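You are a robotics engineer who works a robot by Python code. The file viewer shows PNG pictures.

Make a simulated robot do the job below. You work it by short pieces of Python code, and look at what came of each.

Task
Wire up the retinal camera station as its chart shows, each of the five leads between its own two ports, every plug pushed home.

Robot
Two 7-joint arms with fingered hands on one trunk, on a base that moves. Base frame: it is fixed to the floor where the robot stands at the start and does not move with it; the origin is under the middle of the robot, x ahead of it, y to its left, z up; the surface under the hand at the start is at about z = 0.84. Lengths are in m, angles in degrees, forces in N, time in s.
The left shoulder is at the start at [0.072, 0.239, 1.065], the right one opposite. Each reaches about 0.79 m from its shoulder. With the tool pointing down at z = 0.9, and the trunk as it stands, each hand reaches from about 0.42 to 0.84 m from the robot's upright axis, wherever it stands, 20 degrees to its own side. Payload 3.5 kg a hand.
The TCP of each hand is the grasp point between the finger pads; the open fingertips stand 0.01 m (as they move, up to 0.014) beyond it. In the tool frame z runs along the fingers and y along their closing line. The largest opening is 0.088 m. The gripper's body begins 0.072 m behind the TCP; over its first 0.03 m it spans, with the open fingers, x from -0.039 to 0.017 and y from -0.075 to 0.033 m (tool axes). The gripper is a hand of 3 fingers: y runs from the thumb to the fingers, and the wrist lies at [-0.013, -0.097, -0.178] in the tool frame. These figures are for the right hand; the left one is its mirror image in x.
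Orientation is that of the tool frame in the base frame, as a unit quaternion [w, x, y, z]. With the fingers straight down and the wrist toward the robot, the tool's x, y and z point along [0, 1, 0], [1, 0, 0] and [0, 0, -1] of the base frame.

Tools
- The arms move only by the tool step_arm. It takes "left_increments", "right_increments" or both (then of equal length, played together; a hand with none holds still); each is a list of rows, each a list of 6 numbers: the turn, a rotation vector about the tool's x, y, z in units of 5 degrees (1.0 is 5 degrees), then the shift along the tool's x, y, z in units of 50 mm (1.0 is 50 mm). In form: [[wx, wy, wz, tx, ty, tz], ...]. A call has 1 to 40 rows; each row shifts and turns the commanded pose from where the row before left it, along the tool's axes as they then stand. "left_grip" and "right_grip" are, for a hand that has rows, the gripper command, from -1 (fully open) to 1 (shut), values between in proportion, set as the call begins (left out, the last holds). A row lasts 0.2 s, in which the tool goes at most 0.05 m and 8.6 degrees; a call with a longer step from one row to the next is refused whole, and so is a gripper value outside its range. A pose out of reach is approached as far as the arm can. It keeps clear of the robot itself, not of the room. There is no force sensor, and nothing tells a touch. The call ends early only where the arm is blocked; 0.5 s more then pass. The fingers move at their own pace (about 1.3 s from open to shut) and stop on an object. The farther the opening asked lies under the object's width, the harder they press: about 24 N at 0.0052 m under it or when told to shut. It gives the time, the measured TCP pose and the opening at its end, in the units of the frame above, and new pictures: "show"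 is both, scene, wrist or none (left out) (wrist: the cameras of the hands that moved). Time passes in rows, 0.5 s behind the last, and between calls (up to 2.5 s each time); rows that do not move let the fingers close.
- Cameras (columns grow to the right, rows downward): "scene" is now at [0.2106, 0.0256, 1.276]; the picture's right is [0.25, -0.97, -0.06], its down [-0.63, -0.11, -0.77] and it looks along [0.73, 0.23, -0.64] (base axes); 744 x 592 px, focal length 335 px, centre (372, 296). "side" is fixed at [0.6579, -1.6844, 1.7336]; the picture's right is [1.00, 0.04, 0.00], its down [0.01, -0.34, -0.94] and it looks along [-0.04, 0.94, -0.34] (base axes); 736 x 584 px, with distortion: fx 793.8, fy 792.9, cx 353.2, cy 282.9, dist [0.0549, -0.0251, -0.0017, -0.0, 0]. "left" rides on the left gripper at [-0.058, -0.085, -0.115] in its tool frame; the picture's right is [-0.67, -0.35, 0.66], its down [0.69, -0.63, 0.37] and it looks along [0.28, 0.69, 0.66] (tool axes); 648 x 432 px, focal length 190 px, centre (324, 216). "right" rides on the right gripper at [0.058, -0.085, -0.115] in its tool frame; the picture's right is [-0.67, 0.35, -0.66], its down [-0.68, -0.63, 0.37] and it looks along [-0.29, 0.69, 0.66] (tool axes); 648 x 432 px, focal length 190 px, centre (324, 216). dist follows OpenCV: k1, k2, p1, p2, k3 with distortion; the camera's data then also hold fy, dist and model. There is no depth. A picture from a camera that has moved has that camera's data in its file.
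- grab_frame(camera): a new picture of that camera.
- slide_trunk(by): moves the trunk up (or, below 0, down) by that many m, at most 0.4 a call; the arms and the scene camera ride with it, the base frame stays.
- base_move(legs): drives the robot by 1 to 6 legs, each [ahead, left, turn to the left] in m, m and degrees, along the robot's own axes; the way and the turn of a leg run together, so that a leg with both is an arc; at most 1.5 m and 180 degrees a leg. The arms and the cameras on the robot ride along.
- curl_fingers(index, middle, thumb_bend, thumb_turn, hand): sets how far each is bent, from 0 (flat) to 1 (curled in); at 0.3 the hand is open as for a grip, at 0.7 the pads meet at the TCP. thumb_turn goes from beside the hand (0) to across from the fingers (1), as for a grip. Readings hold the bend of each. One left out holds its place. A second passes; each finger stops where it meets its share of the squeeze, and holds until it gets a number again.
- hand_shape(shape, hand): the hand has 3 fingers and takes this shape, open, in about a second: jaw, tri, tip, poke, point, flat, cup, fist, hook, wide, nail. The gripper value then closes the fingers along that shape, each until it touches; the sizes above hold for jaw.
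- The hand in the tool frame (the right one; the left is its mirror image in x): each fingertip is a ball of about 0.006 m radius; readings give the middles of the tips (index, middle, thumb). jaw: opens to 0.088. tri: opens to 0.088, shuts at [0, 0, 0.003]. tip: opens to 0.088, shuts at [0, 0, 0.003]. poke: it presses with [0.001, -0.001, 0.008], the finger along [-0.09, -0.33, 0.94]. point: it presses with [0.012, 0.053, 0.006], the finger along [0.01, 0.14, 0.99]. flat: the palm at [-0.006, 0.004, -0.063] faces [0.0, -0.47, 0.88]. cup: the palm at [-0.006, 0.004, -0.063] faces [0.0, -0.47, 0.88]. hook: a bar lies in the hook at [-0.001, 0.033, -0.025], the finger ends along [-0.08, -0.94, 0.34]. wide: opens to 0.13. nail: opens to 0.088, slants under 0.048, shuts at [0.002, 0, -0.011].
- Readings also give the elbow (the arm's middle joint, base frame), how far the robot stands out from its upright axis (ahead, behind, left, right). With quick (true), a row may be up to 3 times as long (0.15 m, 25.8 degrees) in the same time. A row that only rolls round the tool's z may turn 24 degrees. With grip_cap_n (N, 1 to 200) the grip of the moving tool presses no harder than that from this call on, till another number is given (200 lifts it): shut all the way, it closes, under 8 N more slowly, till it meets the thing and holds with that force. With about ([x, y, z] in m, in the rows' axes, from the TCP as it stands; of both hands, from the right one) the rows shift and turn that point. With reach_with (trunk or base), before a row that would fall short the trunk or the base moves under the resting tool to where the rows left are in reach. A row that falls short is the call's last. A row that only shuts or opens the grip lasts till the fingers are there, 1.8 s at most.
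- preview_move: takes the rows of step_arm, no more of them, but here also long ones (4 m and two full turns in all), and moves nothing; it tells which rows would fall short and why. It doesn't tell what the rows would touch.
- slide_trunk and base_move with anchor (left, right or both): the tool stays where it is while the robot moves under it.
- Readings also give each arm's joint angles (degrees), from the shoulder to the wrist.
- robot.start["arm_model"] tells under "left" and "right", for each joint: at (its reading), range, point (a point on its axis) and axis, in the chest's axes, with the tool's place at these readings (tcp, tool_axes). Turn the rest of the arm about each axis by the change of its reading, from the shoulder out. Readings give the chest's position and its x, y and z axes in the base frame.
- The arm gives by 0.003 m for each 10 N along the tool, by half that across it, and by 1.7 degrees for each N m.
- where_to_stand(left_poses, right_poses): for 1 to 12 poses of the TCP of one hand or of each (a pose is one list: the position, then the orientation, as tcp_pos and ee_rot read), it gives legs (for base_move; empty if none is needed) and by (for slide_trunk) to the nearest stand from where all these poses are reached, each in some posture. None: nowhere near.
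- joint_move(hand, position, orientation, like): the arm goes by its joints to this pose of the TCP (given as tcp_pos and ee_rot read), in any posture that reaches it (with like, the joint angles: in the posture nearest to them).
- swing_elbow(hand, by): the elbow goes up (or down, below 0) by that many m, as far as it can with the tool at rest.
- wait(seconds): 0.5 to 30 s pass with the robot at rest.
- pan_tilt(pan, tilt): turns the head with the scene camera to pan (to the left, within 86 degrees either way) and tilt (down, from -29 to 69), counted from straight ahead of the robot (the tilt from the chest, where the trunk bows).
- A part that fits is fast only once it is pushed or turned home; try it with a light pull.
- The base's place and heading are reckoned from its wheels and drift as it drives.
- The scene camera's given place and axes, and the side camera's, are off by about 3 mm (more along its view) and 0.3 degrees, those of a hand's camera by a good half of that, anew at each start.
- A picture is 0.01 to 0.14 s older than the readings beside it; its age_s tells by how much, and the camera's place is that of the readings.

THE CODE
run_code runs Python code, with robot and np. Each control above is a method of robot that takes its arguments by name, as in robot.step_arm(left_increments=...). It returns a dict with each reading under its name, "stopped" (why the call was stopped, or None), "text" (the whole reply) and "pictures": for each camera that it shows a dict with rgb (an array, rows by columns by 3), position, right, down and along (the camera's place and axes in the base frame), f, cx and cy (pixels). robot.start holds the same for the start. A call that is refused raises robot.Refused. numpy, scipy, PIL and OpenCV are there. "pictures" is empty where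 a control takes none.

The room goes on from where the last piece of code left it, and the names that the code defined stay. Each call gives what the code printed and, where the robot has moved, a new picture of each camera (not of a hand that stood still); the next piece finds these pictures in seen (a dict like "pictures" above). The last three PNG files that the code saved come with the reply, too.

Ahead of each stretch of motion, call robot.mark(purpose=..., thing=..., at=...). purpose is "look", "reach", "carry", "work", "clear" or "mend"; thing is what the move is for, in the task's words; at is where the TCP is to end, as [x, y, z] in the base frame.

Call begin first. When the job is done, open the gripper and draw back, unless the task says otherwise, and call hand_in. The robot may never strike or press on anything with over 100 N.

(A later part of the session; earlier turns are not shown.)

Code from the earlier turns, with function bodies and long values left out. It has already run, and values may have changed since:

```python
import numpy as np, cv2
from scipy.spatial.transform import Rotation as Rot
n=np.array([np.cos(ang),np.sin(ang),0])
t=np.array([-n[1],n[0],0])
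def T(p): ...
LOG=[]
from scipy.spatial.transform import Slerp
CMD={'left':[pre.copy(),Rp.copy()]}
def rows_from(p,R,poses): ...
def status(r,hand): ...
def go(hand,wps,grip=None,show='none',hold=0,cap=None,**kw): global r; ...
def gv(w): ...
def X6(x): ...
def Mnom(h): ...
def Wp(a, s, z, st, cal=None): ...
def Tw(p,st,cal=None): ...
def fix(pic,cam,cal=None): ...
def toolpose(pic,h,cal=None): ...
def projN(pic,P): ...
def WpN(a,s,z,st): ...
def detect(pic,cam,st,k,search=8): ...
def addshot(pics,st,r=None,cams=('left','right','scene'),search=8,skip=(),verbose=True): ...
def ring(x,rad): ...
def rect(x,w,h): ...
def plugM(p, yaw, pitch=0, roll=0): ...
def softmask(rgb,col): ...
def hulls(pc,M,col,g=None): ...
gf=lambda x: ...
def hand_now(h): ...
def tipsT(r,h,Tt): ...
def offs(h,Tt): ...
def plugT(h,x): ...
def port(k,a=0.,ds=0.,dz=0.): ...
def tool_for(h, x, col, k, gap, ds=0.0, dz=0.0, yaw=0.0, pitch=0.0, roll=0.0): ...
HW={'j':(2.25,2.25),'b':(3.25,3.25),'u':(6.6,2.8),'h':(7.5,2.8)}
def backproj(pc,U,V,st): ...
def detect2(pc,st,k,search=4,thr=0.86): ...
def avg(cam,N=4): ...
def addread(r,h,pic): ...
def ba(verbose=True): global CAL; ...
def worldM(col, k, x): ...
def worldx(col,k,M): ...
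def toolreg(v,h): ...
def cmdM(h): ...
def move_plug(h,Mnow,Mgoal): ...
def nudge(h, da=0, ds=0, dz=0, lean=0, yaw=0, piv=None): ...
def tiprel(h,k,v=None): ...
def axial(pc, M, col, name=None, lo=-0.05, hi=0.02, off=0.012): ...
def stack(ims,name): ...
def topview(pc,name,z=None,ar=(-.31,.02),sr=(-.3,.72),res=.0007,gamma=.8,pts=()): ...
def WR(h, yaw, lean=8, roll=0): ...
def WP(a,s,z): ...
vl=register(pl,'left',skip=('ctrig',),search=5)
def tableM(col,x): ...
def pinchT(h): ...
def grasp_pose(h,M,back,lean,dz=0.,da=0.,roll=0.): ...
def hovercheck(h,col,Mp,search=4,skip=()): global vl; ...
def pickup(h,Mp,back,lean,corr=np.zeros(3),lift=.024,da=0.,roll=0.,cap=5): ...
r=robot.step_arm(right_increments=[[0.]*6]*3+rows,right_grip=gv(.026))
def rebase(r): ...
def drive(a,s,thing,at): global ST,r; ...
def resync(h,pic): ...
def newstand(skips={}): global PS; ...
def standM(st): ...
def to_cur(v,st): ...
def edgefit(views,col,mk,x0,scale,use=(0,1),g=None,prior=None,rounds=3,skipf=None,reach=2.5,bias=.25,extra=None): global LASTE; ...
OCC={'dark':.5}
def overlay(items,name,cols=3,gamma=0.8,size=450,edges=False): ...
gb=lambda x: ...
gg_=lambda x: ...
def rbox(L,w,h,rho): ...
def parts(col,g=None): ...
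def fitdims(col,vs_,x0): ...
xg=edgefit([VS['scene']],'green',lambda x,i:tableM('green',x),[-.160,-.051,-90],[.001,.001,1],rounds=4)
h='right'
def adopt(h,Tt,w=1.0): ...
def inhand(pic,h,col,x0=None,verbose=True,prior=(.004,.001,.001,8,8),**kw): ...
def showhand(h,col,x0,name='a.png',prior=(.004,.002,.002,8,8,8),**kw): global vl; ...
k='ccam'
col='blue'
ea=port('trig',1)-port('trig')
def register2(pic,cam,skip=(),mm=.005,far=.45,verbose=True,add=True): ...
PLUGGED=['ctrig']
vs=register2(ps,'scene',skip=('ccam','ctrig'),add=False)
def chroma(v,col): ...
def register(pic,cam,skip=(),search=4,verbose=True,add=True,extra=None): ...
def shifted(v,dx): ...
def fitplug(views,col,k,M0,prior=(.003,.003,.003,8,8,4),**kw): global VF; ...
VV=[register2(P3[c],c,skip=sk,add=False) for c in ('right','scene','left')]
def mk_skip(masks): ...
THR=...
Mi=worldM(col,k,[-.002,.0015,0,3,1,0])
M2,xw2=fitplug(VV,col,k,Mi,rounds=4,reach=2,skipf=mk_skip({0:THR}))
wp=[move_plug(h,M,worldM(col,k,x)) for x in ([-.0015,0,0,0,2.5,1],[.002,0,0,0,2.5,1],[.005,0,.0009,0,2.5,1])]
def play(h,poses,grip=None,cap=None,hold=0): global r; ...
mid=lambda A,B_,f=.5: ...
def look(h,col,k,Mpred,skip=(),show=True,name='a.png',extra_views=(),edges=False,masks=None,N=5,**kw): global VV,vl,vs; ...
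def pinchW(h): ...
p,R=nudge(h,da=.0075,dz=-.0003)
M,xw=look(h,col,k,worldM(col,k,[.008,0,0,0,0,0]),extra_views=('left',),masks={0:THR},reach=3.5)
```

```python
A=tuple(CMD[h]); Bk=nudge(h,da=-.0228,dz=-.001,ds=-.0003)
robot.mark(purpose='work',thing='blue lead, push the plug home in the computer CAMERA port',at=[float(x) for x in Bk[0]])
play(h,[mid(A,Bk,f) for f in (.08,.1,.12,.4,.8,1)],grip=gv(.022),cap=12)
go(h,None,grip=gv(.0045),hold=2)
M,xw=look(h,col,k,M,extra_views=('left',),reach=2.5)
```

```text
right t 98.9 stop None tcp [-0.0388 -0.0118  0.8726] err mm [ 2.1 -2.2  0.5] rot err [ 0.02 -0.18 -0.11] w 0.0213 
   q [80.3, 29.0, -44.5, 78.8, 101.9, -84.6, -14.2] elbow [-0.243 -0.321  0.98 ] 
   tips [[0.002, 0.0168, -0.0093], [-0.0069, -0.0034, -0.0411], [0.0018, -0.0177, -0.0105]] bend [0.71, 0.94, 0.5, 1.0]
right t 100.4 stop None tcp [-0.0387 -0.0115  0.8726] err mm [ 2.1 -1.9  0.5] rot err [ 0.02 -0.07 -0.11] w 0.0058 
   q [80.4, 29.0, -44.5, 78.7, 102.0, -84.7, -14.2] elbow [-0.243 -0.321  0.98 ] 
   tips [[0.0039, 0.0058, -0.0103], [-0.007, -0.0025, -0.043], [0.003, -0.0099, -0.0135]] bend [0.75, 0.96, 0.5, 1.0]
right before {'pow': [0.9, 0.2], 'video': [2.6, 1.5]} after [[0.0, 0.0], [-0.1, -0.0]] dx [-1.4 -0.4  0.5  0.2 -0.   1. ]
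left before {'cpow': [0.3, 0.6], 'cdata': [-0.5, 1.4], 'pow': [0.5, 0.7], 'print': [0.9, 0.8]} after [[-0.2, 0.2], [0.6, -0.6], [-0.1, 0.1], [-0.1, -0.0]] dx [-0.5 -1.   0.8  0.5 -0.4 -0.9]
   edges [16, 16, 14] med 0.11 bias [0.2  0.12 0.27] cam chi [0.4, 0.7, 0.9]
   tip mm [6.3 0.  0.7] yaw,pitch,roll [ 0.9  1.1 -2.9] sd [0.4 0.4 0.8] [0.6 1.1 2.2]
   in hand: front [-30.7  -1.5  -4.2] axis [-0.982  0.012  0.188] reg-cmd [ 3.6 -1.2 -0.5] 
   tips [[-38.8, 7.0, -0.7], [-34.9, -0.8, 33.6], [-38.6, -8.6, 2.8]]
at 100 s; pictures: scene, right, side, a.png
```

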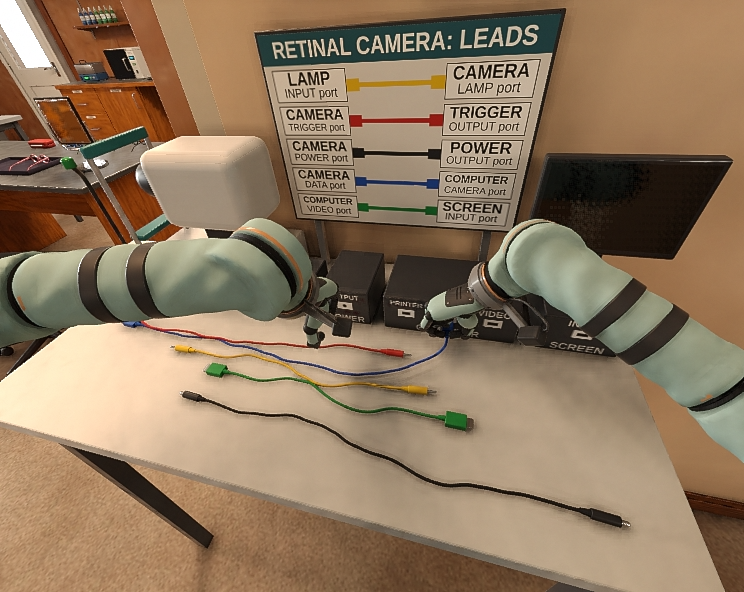

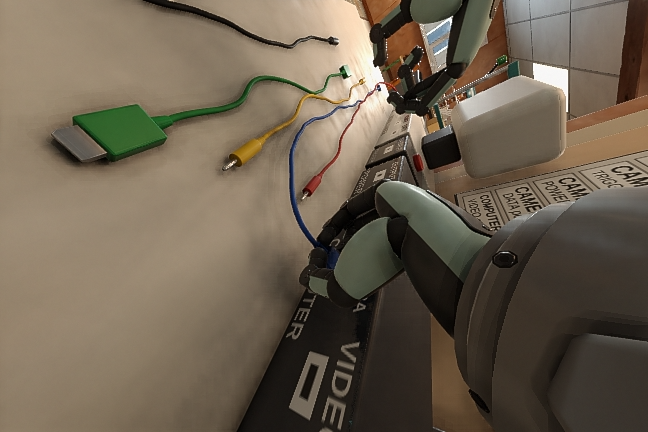

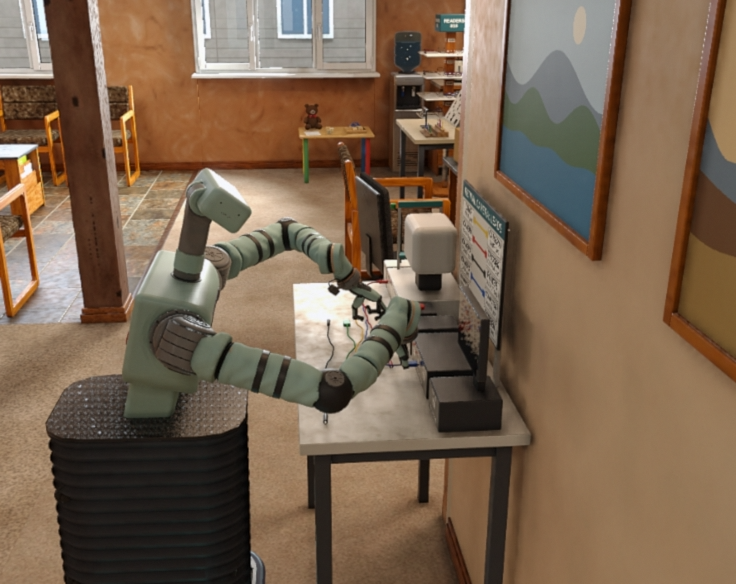

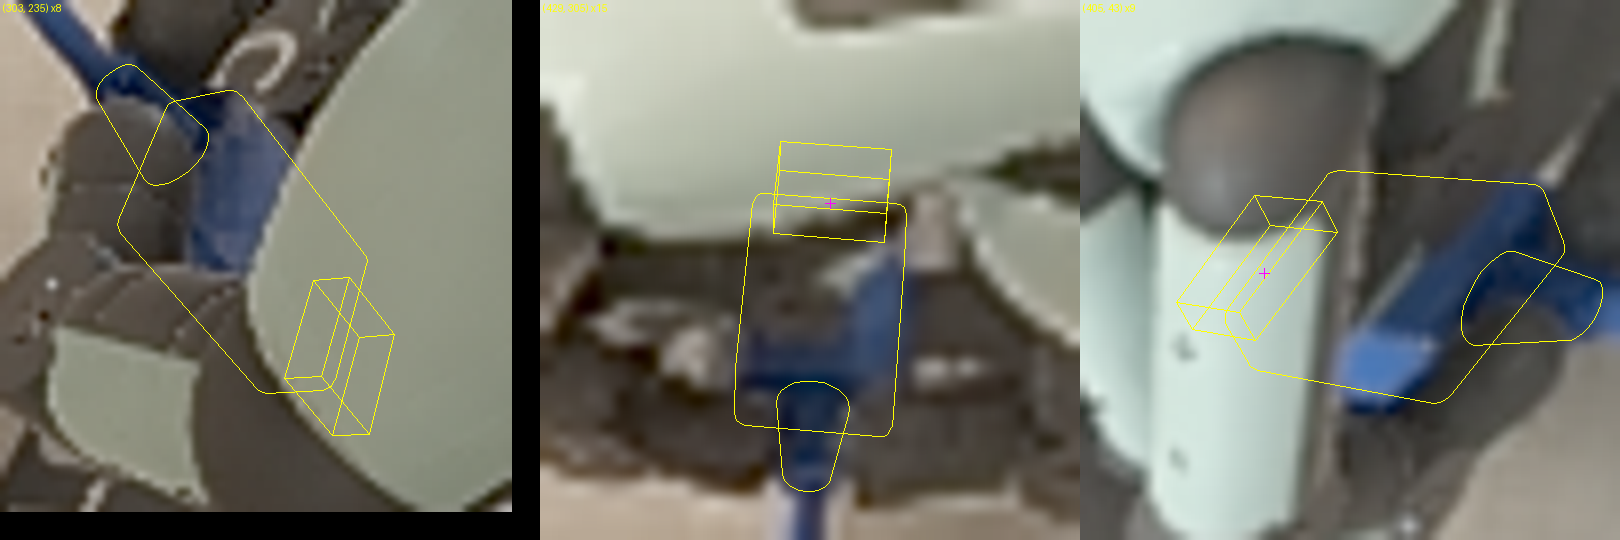

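```python
A=tuple(CMD[h]); F=nudge(h,da=.0095,dz=-.0005)
robot.mark(purpose='work',thing='blue lead, push the plug home in the computer CAMERA port',at=[float(x) for x in F[0]])
play(h,[mid(A,F,f) for f in (.3,.6,.85,1)])
M,xw=look(h,col,k,worldM(col,k,[.009,0,0,0,0,0]),extra_views=('left',),reach=2.5,prior=(.003,.0005,.0005,1,1,1))
```

```text
Traceback (most recent call last):
  File "code88", line 3, in <module>
    play(h,[mid(A,F,f) for f in (.3,.6,.85,1)])
    ~~~~^^^^^^^^^^^^^^^^^^^^^^^^^^^^^^^^^^^^^^^
  File "code85", line 10, in play
    r=robot.step_arm(**a); CMD[h]=[np.array(poses[-1][0]),np.array(poses[-1][1])]; status(r,h); LOG.append(r)
                                                                                   ~~~~~~^^^^^
  File "code17", line 27, in status
    print(hand,'t',r['clock'],'stop',r['stopped'],'tcp',np.round(T(p),4),'err mm',np.round((T(p)-T(pc))*1000,1),'rot err',np.round(np.degrees(Rot.from_matrix(Rc.T@R).as_rotvec()),2),'w',r[hand+'_grip_width'],'\n   q',r[hand+'_joint angles'],'elbow',np.round(T(r[hand+'_elbow']),3),'\n   tips',r[hand+'_fingertips'],'bend',r[hand+'_bend'])
                                                                 ~^^^
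  File "code5", line 5, in T
    def T(p): p=np.array(p); return np.array([p@n-F,p@t,p[2]])
                                              ~~~^~
ValueError: setting an array element with a sequence. The requested array has an inhomogeneous shape after 2 dimensions. The detected shape was (2, 3) + inhomogeneous part.
at 102 s; pictures: scene, right, side
```

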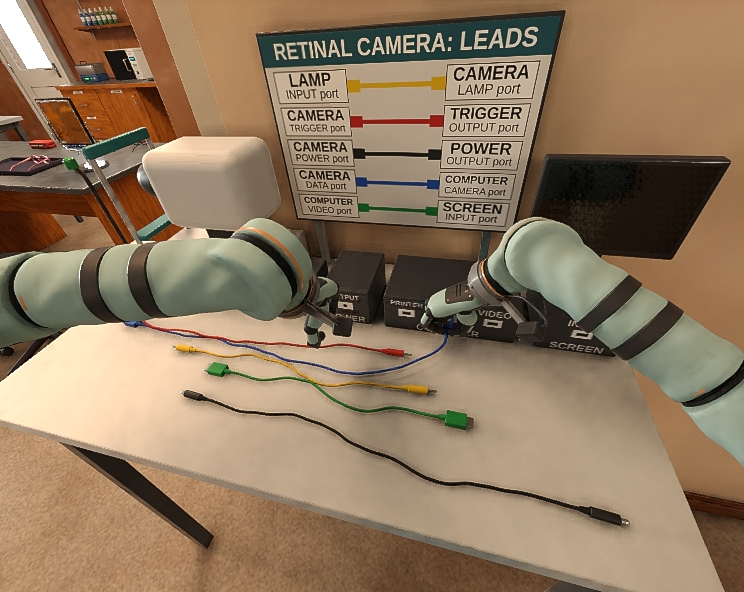

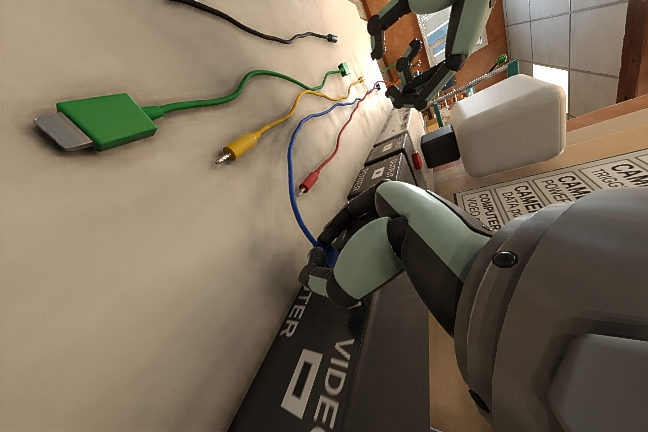

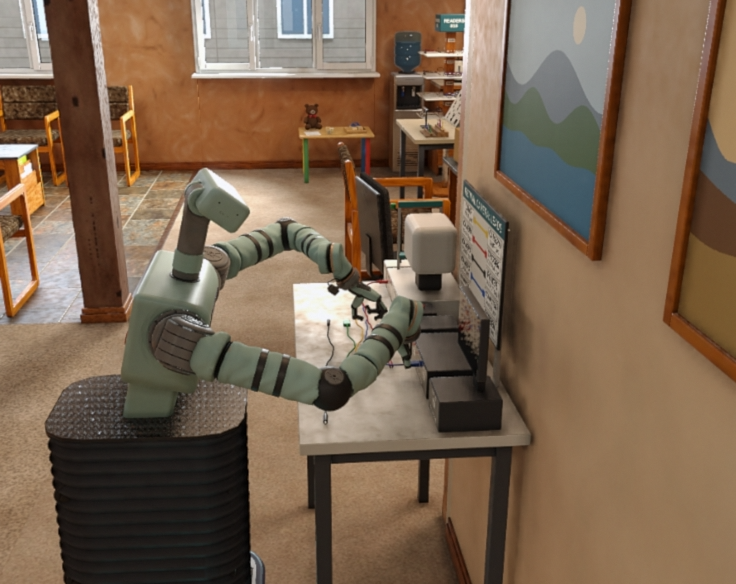

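```python
F=0.; F=float((Mi[:3,3]-worldM(col,k,[-.002,.0015,0,3,1,0])[:3,3])@n); print(F); LOG.append(r)
import types,builtins,dis
used=set()
def gl(co):
    for i in dis.get_instructions(co):
        if i.opname=='LOAD_GLOBAL': used.add(i.argval)
    for c_ in co.co_consts:
        if isinstance(c_,types.CodeType): gl(c_)
for k_,f_ in list(globals().items()):
    if isinstance(f_,types.FunctionType) and f_.__globals__ is globals(): gl(f_.__code__)
print(sorted(u for u in used if not hasattr(builtins,u) and not callable(globals().get(u))))
print(sorted(u for u in used if not hasattr(builtins,u) and callable(globals().get(u))))
status(r,h)
M,xw=look(h,col,k,worldM(col,k,[.009,0,0,0,0,0]),extra_views=('left',),reach=2.5,prior=(.003,.0005,.0005,1,1,1))
```

```text
0.7484794123423264
['CAL', 'CMD', 'CR', 'Cp', 'F', 'GEO', 'HW', 'Image', 'ImageDraw', 'LASTE', 'LOG', 'OCC', 'PLUGGED', 'PN', 'PORT', 'PS', 'READS', 'SHOTS', 'ST', 'TIPOBS', 'VF', 'VV', 'ZT', '_d', '_sg', 'am', 'ang', 'cv2', 'dis', 'n', 'np', 'r', 'rng', 'robot', 't', 'types', 'up', 'used', 'vl', 'vs']
['B', 'Gof', 'M4', 'Mnom', 'PchipInterpolator', 'Rot', 'Rq', 'Slerp', 'T', 'Tw', 'WP', 'Wp', 'WpN', 'X6', 'addread', 'avg', 'ba', 'backproj', 'cmdM', 'detect', 'detect2', 'edgefit', 'fitplug', 'fix', 'fk', 'fkb', 'gaussian_filter', 'gcrop', 'gl', 'go', 'grasp_pose', 'hulls', 'ikb', 'inhand', 'least_squares', 'leg_to', 'map_coordinates', 'minimize', 'mk_skip', 'onz', 'overlay', 'parts', 'pinchT', 'plan', 'plugM', 'plugT', 'port', 'proj', 'projN', 'ray', 'rbox', 'rect', 'register', 'register2', 'resync', 'ring', 'rows_from', 'shifted', 'standM', 'status', 'tableM', 'tiprel', 'tipsT', 'toolR', 'toolpose', 'toolreg', 'worldM', 'worldx']
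right t 101.7 stop None tcp [-0.0324 -0.0104  0.8729] err mm [-1.1 -0.8  1.3] rot err [-0.13 -0.07 -0.44] w 0.0043 
   q [80.9, 28.0, -44.2, 75.8, 102.4, -84.6, -16.4] elbow [-0.244 -0.315  0.983] 
   tips [[0.0031, 0.0056, -0.0115], [-0.007, -0.0025, -0.043], [0.0031, -0.011, -0.0121]] bend [0.75, 0.95, 0.5, 1.0]
right before {'pow': [1.6, -0.2], 'video': [3.9, 1.9]} after [[0.0, 0.1], [-0.1, -0.1]] dx [-2.2 -0.2  1.  -0.3 -0.3  1.3]
left before {'cpow': [0.2, 0.8], 'pow': [0.6, 0.5], 'print': [0.8, 0.5]} after [[0.0, -0.1], [-0.0, 0.1], [-0.0, -0.0]] dx [-0.7 -0.5  0.6  1.2 -0.2  0.1]
   edges [20, 22, 14] med 0.1 bias [0.11 0.06 0.29] cam chi [0.5, 0.4, 0.5]
   tip mm [7.8 0.2 0.1] yaw,pitch,roll [ 0.1 -0.1  0.3] sd [0.6 0.3 0.3] [0.4 0.5 1. ]
   in hand: front [-26.6  -2.1  -4.2] axis [-0.977 -0.005  0.211] reg-cmd [-0.3 -0.4  0.4] 
   tips [[-32.8, 7.7, 0.9], [-29.4, 0.1, 33.9], [-32.8, -8.9, 1.7]]
at 102 s; pictures: a.png
```

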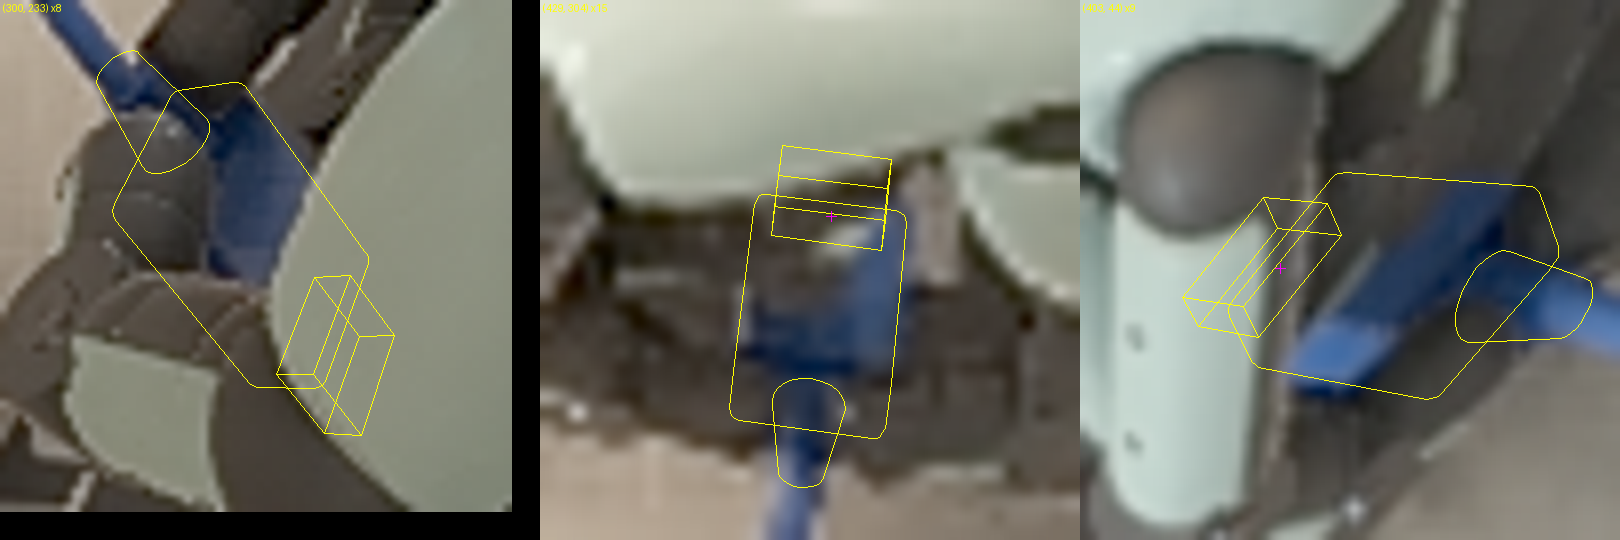

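```python
A=tuple(CMD[h]); Bk=nudge(h,da=-.0078)
robot.mark(purpose='work',thing='blue lead, light pull on the plug in the computer CAMERA port',at=[float(x) for x in Bk[0]])
play(h,[mid(A,Bk,f) for f in (.3,.45,.45,.7,1)],grip=1,cap=4)
A=tuple(CMD[h]); U=nudge(h,da=-.022,dz=.036,ds=-.008)
robot.mark(purpose='clear',thing='blue lead',at=[float(x) for x in U[0]])
W1=nudge(h,da=-.002,dz=.012)
play(h,[A,A,mid(A,W1,.3),W1,mid(W1,U,.65),U],grip=gv(.0293),cap=5)
M,xw=look(h,col,k,worldM(col,k,[.0095,0,0,0,0,0]),extra_views=('left',),reach=2.5,prior=(.003,.001,.001,2,2,2))
```

```text
right t 103.2 stop None tcp [-0.0367 -0.0112  0.8718] err mm [ 2.5 -1.5  0.2] rot err [ 0.   -0.07 -0.23] w 0.0027 
   q [80.4, 28.8, -44.5, 78.1, 101.9, -84.6, -14.6] elbow [-0.242 -0.318  0.983] 
   tips [[0.0027, 0.0056, -0.0105], [-0.0066, -0.0032, -0.0464], [0.0016, -0.0096, -0.0118]] bend [0.75, 0.98, 0.5, 1.0]
right t 105.4 stop None tcp [-0.0574 -0.0204  0.9069] err mm [ 3.7 -2.7 -0.7] rot err [-0.1  -0.19 -0.22] w 0.029 
   q [82.1, 33.1, -44.2, 85.8, 105.4, -87.6, -7.8] elbow [-0.239 -0.337  0.998] 
   tips [[0.0004, 0.02, -0.0101], [-0.0086, -0.003, -0.0397], [0.0012, -0.0212, -0.012]] bend [0.67, 0.93, 0.49, 1.0]
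right before {'video': [0.5, 2.2]} after [[-0.0, -0.0]] dx [-0.4 -1.   0.6  0.8 -0.2  0.3]
left before {'cpow': [0.2, 0.4], 'cdata': [-0.5, 1.2], 'pow': [0.3, 0.6], 'print': [0.3, 0.9]} after [[-0.2, 0.2], [0.5, -0.5], [-0.1, 0.2], [-0.0, -0.1]] dx [-0.2 -0.9  0.3  0.6 -0.2 -0.4]
   edges [38, 32, 36] med 0.17 bias [0.24 0.29 0.46] cam chi [0.6, 0.6, 0.8]
   tip mm [ 9.3  0.3 -0.5] yaw,pitch,roll [-0.4  1.6  2.3] sd [0.5 0.2 0.5] [0.3 0.5 1.6]
   in hand: front [-45.2   7.6  35.5] axis [-0.983 -0.011  0.181] reg-cmd [ 4.5 -1.3 -1.3] 
   tips [[-54.8, 13.1, 34.1], [-52.1, -9.4, 65.3], [-55.9, -28.0, 36.5]]
at 105 s; pictures: scene, right, side, a.png
```

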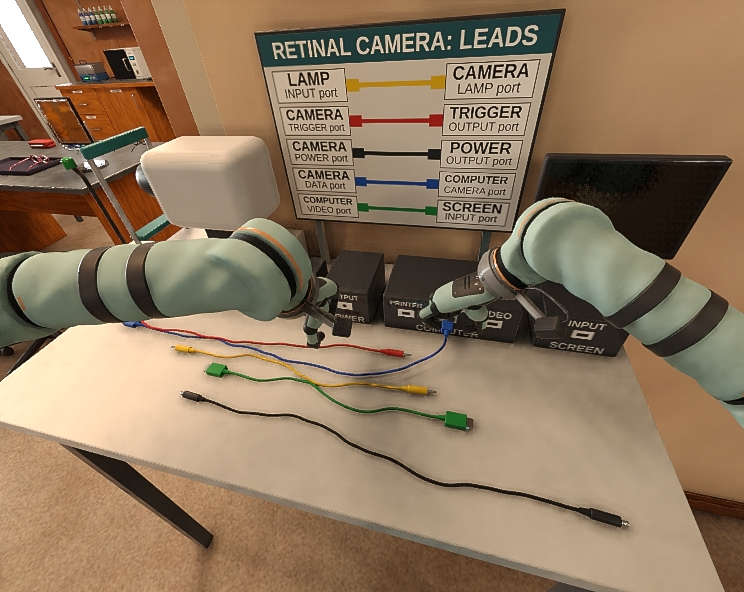

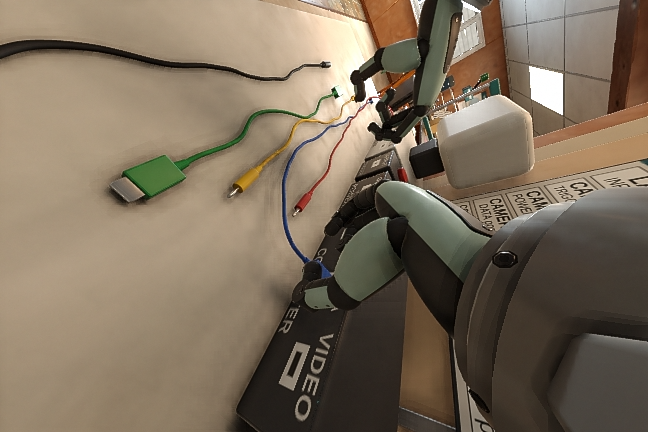

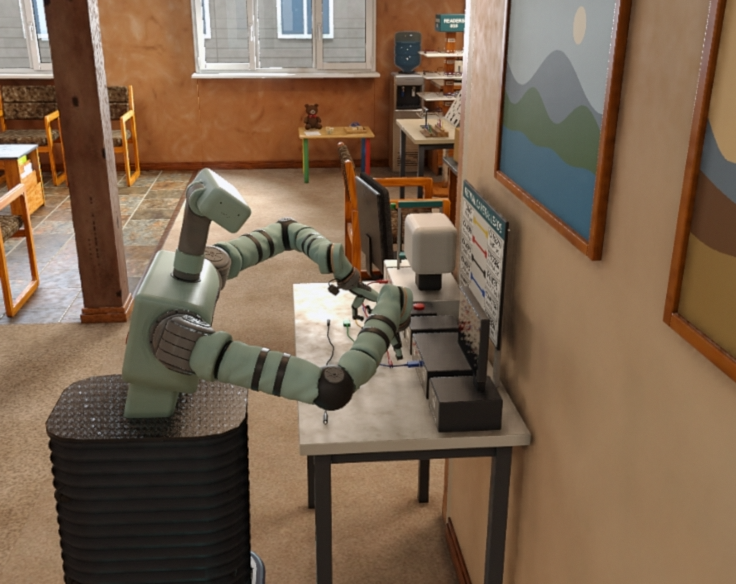

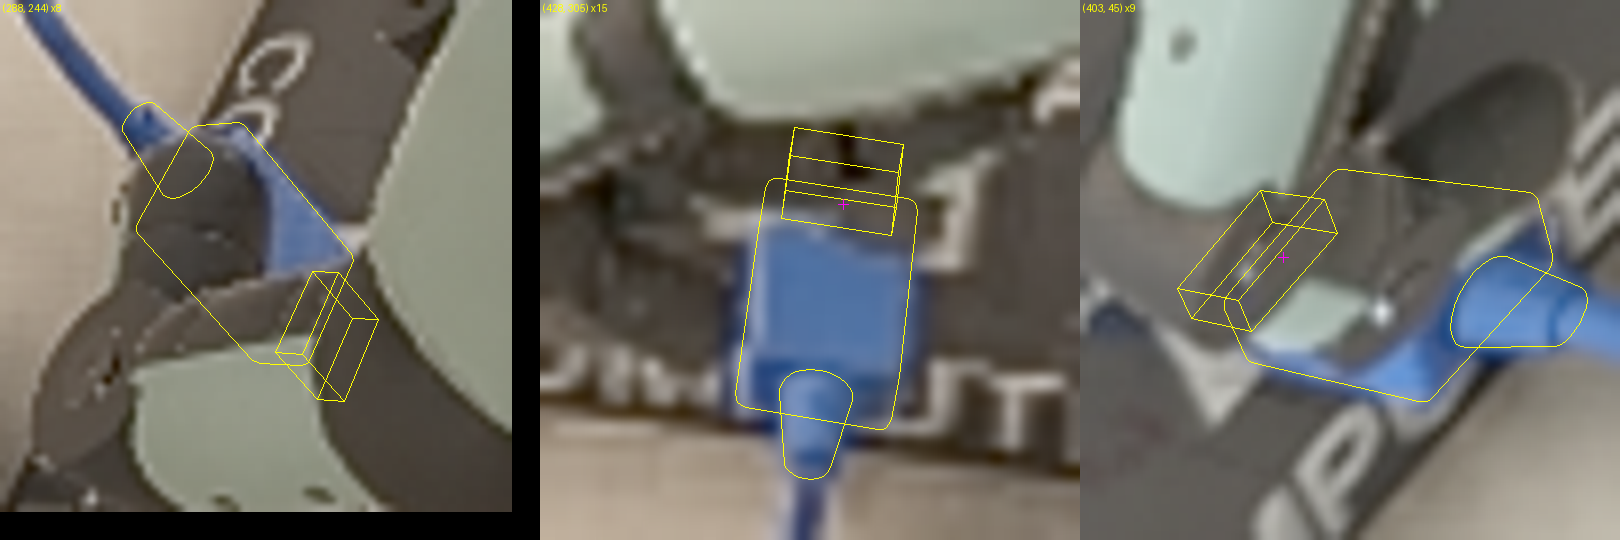

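```python
PLUGGED.append('ccam')
CMD[h][0]=CMD[h][0]+.003*n-.0015*t
xg=edgefit([vs],'green',lambda x,i:tableM('green',x),xg,[.001,.001,1],rounds=4)
col='green'; Mp=tableM(col,xg); BACK=.0215; LEAN=12
p,R=grasp_pose(h,Mp,BACK,LEAN)
p0,R0=CMD[h]; Rm=Slerp([0,1],Rot.from_matrix([R0,R]))([.6]).as_matrix()[0]
robot.mark(purpose='reach',thing='green lead, plug for the SCREEN INPUT port',at=[float(x) for x in p])
w1=p0+.8*(p-p0); w1[2]=.895
go(h,[(w1,Rm),(p+[0,0,.018],R)],w=7.8)
def hovercheck(h,col,Mp,skip=(),fit=True,hw=45):
    global vl
    p_=avg(h,4); addread(r,h,p_); vl=register2(p_,h,skip=tuple(skip)+tuple(PLUGGED)); Tt=toolreg(vl,h)
    tp=tipsT(r,h,Tt); loc=np.array([np.linalg.inv(Mp)@np.r_[x,1] for x in tp])[:,:3]
    print('tips in plug frame mm',np.round(loc[[0,2]]*1e3,1).tolist(),'reg-cmd',np.round((T(Tt[:3,3])-T(CMD[h][0]))*1e3,1))
    overlay([(vl,Mp,col,hw,tp)],'a.png',size=720,gamma=.6); return Tt
Tt=hovercheck(h,col,Mp)
vL=register2(avg('left',6),'left',skip=PLUGGED,add=False); vs=register2(avg('scene',6),'scene',skip=PLUGGED,add=False)
Mb,_=fitplug([vl,vL,vs],'blue','ccam',worldM('blue','ccam',[.0095,0,0,0,0,0]),prior=(.003,.001,.001,2,2,2),rounds=4)
overlay([(v,Mb,'blue',28) for v in VF],'b.png',size=540,gamma=.55)
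```

```text
edges [77] med 0.13 x [-0.1599, -0.0509, -91.9691] sd [0.0001, 0.0001, 0.3863] bias [-0.06]
right t 109.0 stop None tcp [-0.164  -0.0323  0.853 ] err mm [-0.9  1.7 -1.2] rot err [-0.21 -0.36  0.  ] w 0.029 
   q [99.3, 29.1, -79.7, 112.3, 99.9, -131.3, 146.9] elbow [-0.226 -0.29   1.061] 
   tips [[0.0004, 0.02, -0.0101], [-0.0086, -0.003, -0.0397], [0.0012, -0.0212, -0.012]] bend [0.67, 0.93, 0.49, 1.0]
right before {'print': [-0.1, 0.8]} after [[0.0, -0.0]] dx [ 0.1 -0.4 -0.3  0.5  0.1  0. ]
tips in plug frame mm [[-21.3, 19.5, 16.8], [-22.5, -21.7, 18.4]] reg-cmd [-0.9  1.5 -1.8]
left before {'cpow': [0.2, 0.5], 'cdata': [-0.6, 1.2], 'pow': [0.2, 0.6], 'print': [0.2, 0.8]} after [[-0.2, 0.2], [0.5, -0.5], [-0.1, 0.2], [-0.0, -0.1]] dx [-0.1 -0.9  0.3  0.6 -0.1 -0.4]
scene before {'pow': [-0.1, 0.1], 'print': [-0.3, 0.1], 'video': [-0.3, 0.1], 'screen': [-0.4, 0.1]} after [[-0.1, -0.0], [0.1, 0.0], [-0.0, 0.0], [0.0, -0.0]] dx [ 0.2 -0.1 -0.2  0.1  0.3 -0.1]
   edges [56, 61, 55] med 0.17 bias [0.36 0.4  0.21] cam chi [0.4, 0.6, 0.3]
   tip mm [ 9.3 -0.1 -0.3] yaw,pitch,roll [-0.7  1.6  0.6] sd [0.4 0.2 0.4] [0.3 0.5 0.8]
at 109 s; pictures: scene, right, side, a.png, b.png
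```

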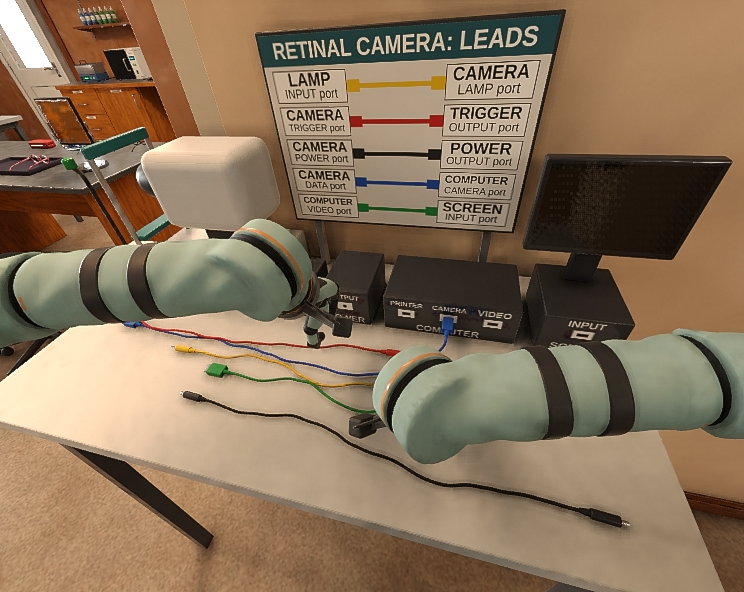

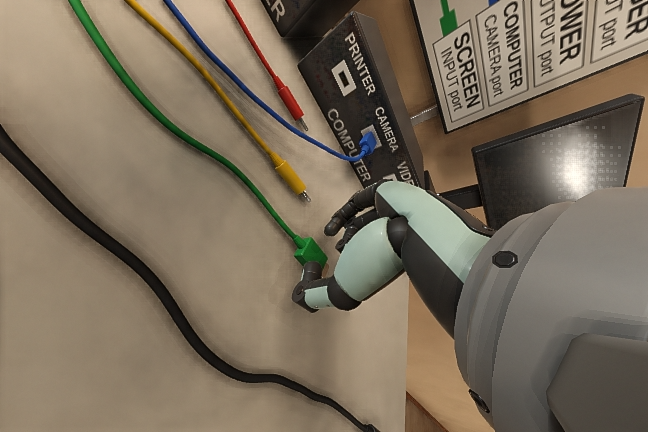

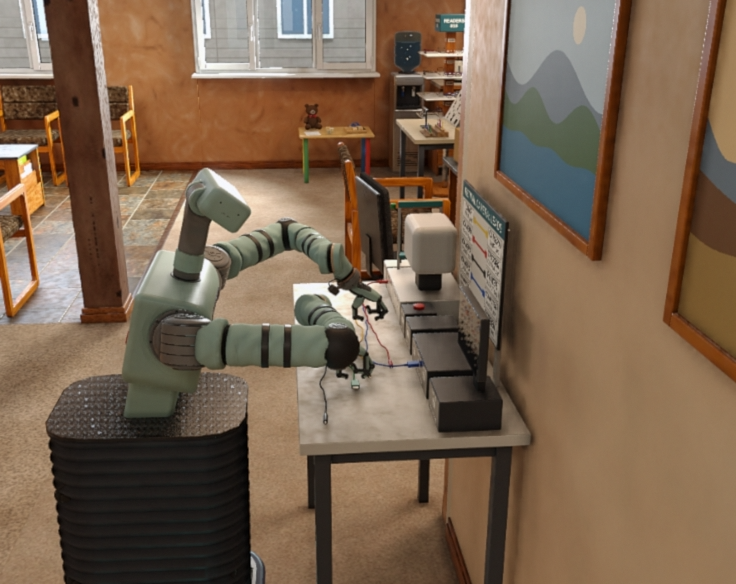

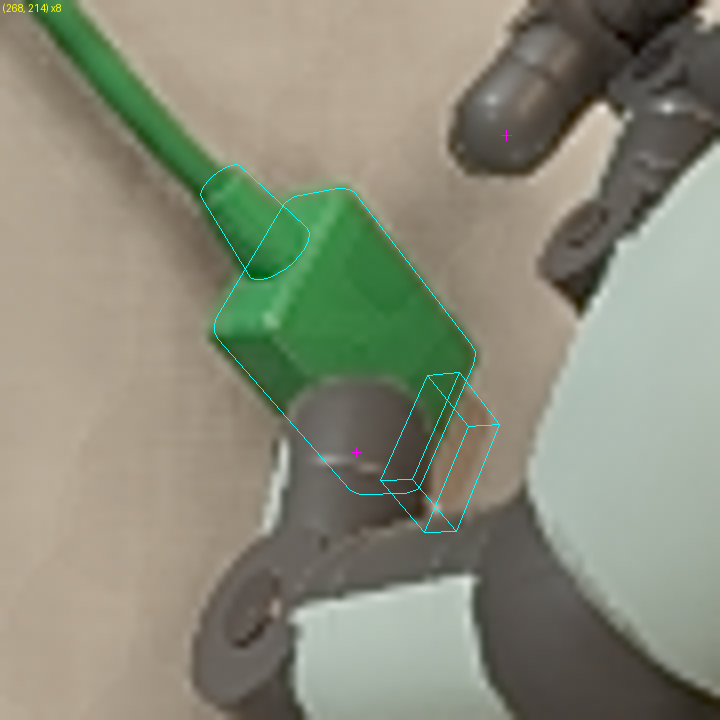

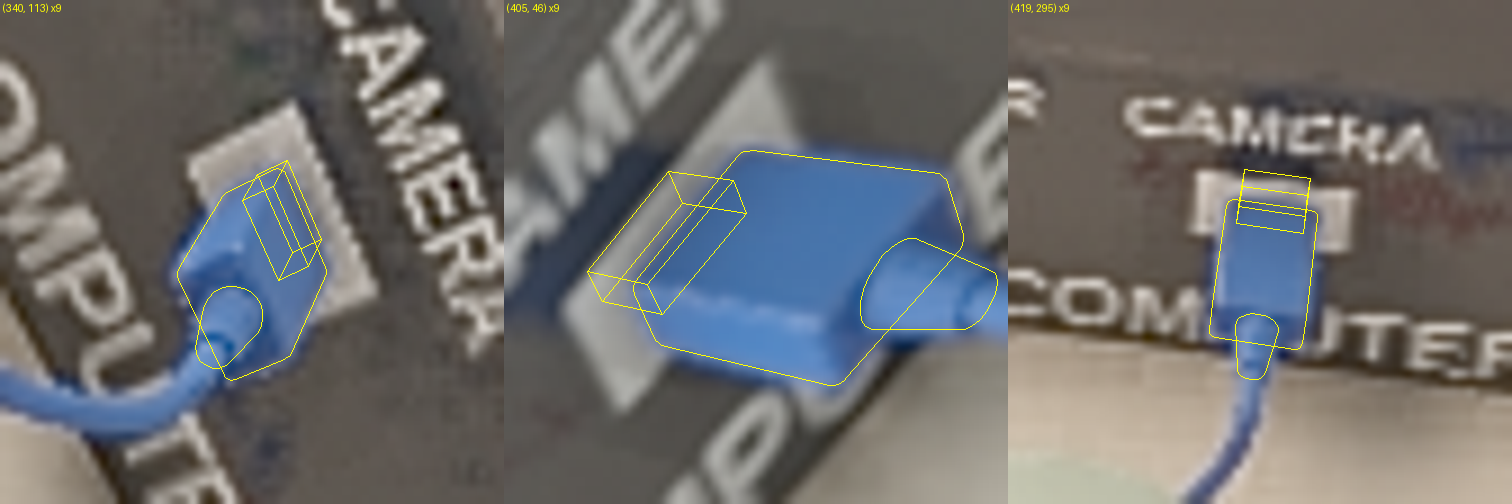

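```python
adopt(h,Tt,.7)
pickup(h,Mp,BACK,LEAN,lift=.024)
THG=[[(345,242),(339,252),(335,261),(332.5,271),(323,271),(323,260),(320,254),(313,252),(307,256),(304,264),(296,290),(360,300)]]
xh=showhand(h,col,[BACK,-.0015,-.010,0,-LEAN,0],rounds=4,reach=3.5,skipf=mk_skip({0:THG}))
```

```text
right t 110.0 stop None tcp [-0.1625 -0.0361  0.8365] err mm [ 0.6 -2.1  0.3] rot err [-0.21 -0.36  0.  ] w 0.029 
   q [97.1, 29.0, -80.4, 112.0, 96.8, -130.3, 146.0] elbow [-0.227 -0.29   1.051] 
   tips [[0.0004, 0.02, -0.0101], [-0.0086, -0.003, -0.0397], [0.0012, -0.0212, -0.012]] bend [0.67, 0.93, 0.49, 1.0]
right t 111.1 stop None tcp [-0.1624 -0.0366  0.8372] err mm [ 0.8 -2.6  1. ] rot err [-0.21 -0.36  0.  ] w 0.0176 
   q [97.0, 29.1, -80.5, 112.2, 96.7, -130.3, 146.1] elbow [-0.225 -0.294  1.053] 
   tips [[0.002, 0.0128, -0.0111], [-0.0082, -0.0037, -0.0418], [0.0025, -0.0162, -0.0125]] bend [0.72, 0.94, 0.5, 1.0]
right t 112.3 stop None tcp [-0.1635 -0.0349  0.8609] err mm [-0.4 -0.8  0.7] rot err [ 0.02 -0.28 -0.11] w 0.0162 
   q [100.2, 30.0, -78.9, 112.9, 101.5, -131.9, 146.9] elbow [-0.223 -0.294  1.067] 
   tips [[0.0031, 0.0122, -0.0099], [-0.0075, -0.0022, -0.0478], [0.0014, -0.0152, -0.0122]] bend [0.72, 1.0, 0.5, 1.0]
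edges [61] med 0.1 x [0.0184, -0.0012, -0.0098, 0.7135, -13.3499, 0.4441] sd [0.0007, 0.0011, 0.0012, 1.2103, 1.3583, 1.7719] bias [-0.06]
at 112 s; pictures: scene, right, side, a.png
```

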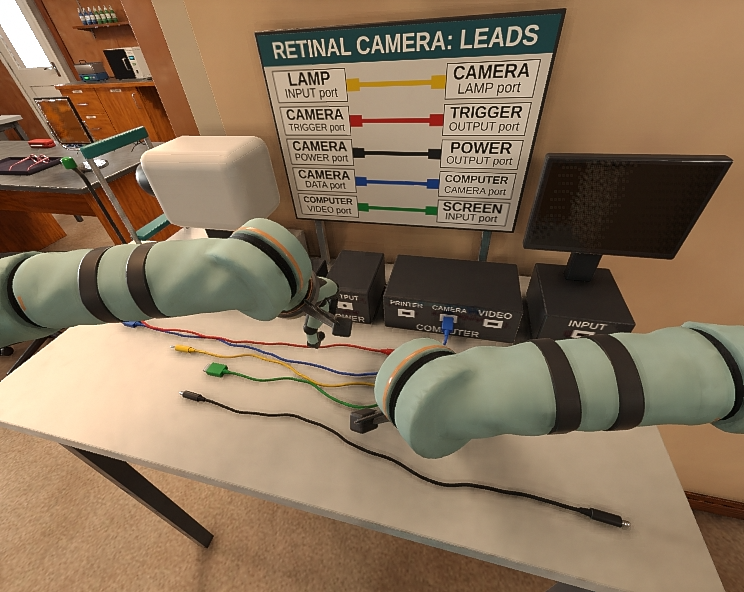

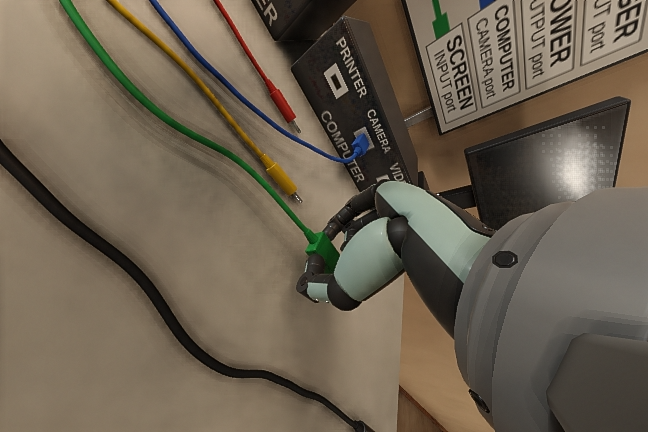

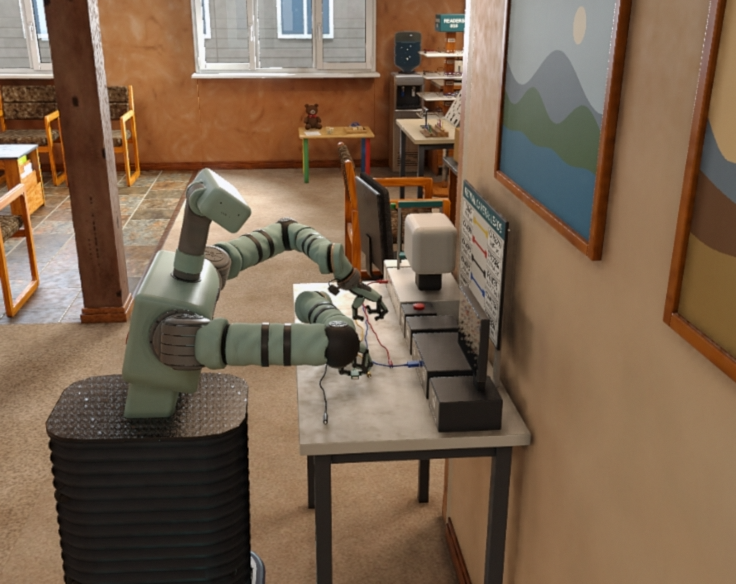

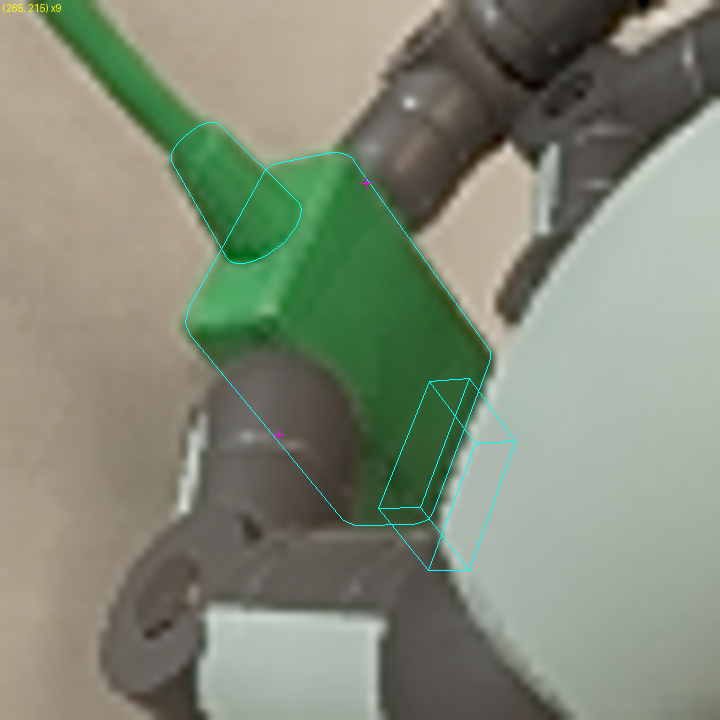

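```python
k='screen'
pg,Rg=tool_for(h,xh,col,k,.020)
p0,R0=CMD[h]
Rm=Slerp([0,1],Rot.from_matrix([R0,Rg]))([.2,.6,.95]).as_matrix()
print(np.round(T(pg),4))
robot.mark(purpose='carry',thing='green lead, plug for the SCREEN INPUT port',at=[float(x) for x in pg])
go(h,[(WP(-.158,-.125,.868),Rm[0]),(WP(-.125,-.200,.872),Rm[1]),(pg-ea*.016,Rm[2]),(pg,Rg)],w=7.8,v=.032,grip=1,cap=12)
Mpred=cmdM(h)@plugT(h,xh)
M,xw=look(h,col,k,Mpred,masks={0:THG},reach=3.5)
```

```text
[-0.0468 -0.2111  0.8725]
right t 115.6 stop None tcp [-0.0475 -0.2137  0.8754] err mm [-0.8 -2.5  2.9] rot err [-0.25 -0.11  0.24] w 0.0147 
   q [70.3, 61.6, -45.3, 92.1, 121.6, -76.7, -33.7] elbow [-0.313 -0.477  1.018] 
   tips [[0.0016, 0.0121, -0.011], [-0.0069, -0.0017, -0.0487], [0.0014, -0.0152, -0.0122]] bend [0.73, 1.0, 0.5, 1.0]
right before {'print': [0.5, 0.3]} after [[-0.0, -0.0]] dx [-0.5 -0.3  0.1  0.4 -0.8 -0.4]
   edges [53, 56] med 0.14 bias [ 0.07 -0.25] cam chi [2.3, 1.7]
   tip mm [-20.6  -2.8   0.6] yaw,pitch,roll [-0.1  1.4  1.1] sd [0.5 0.4 0.6] [0.4 0.5 1.1]
   in hand: front [-16.5  -0.1  -4.9] axis [-0.977  0.016  0.212] reg-cmd [-1.2 -3.6  0.8] 
   tips [[-48.3, 9.7, 2.1], [-49.2, -4.2, 40.7], [-48.9, -17.6, 3.2]]
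at 116 s; pictures: scene, right, side, a.png
```

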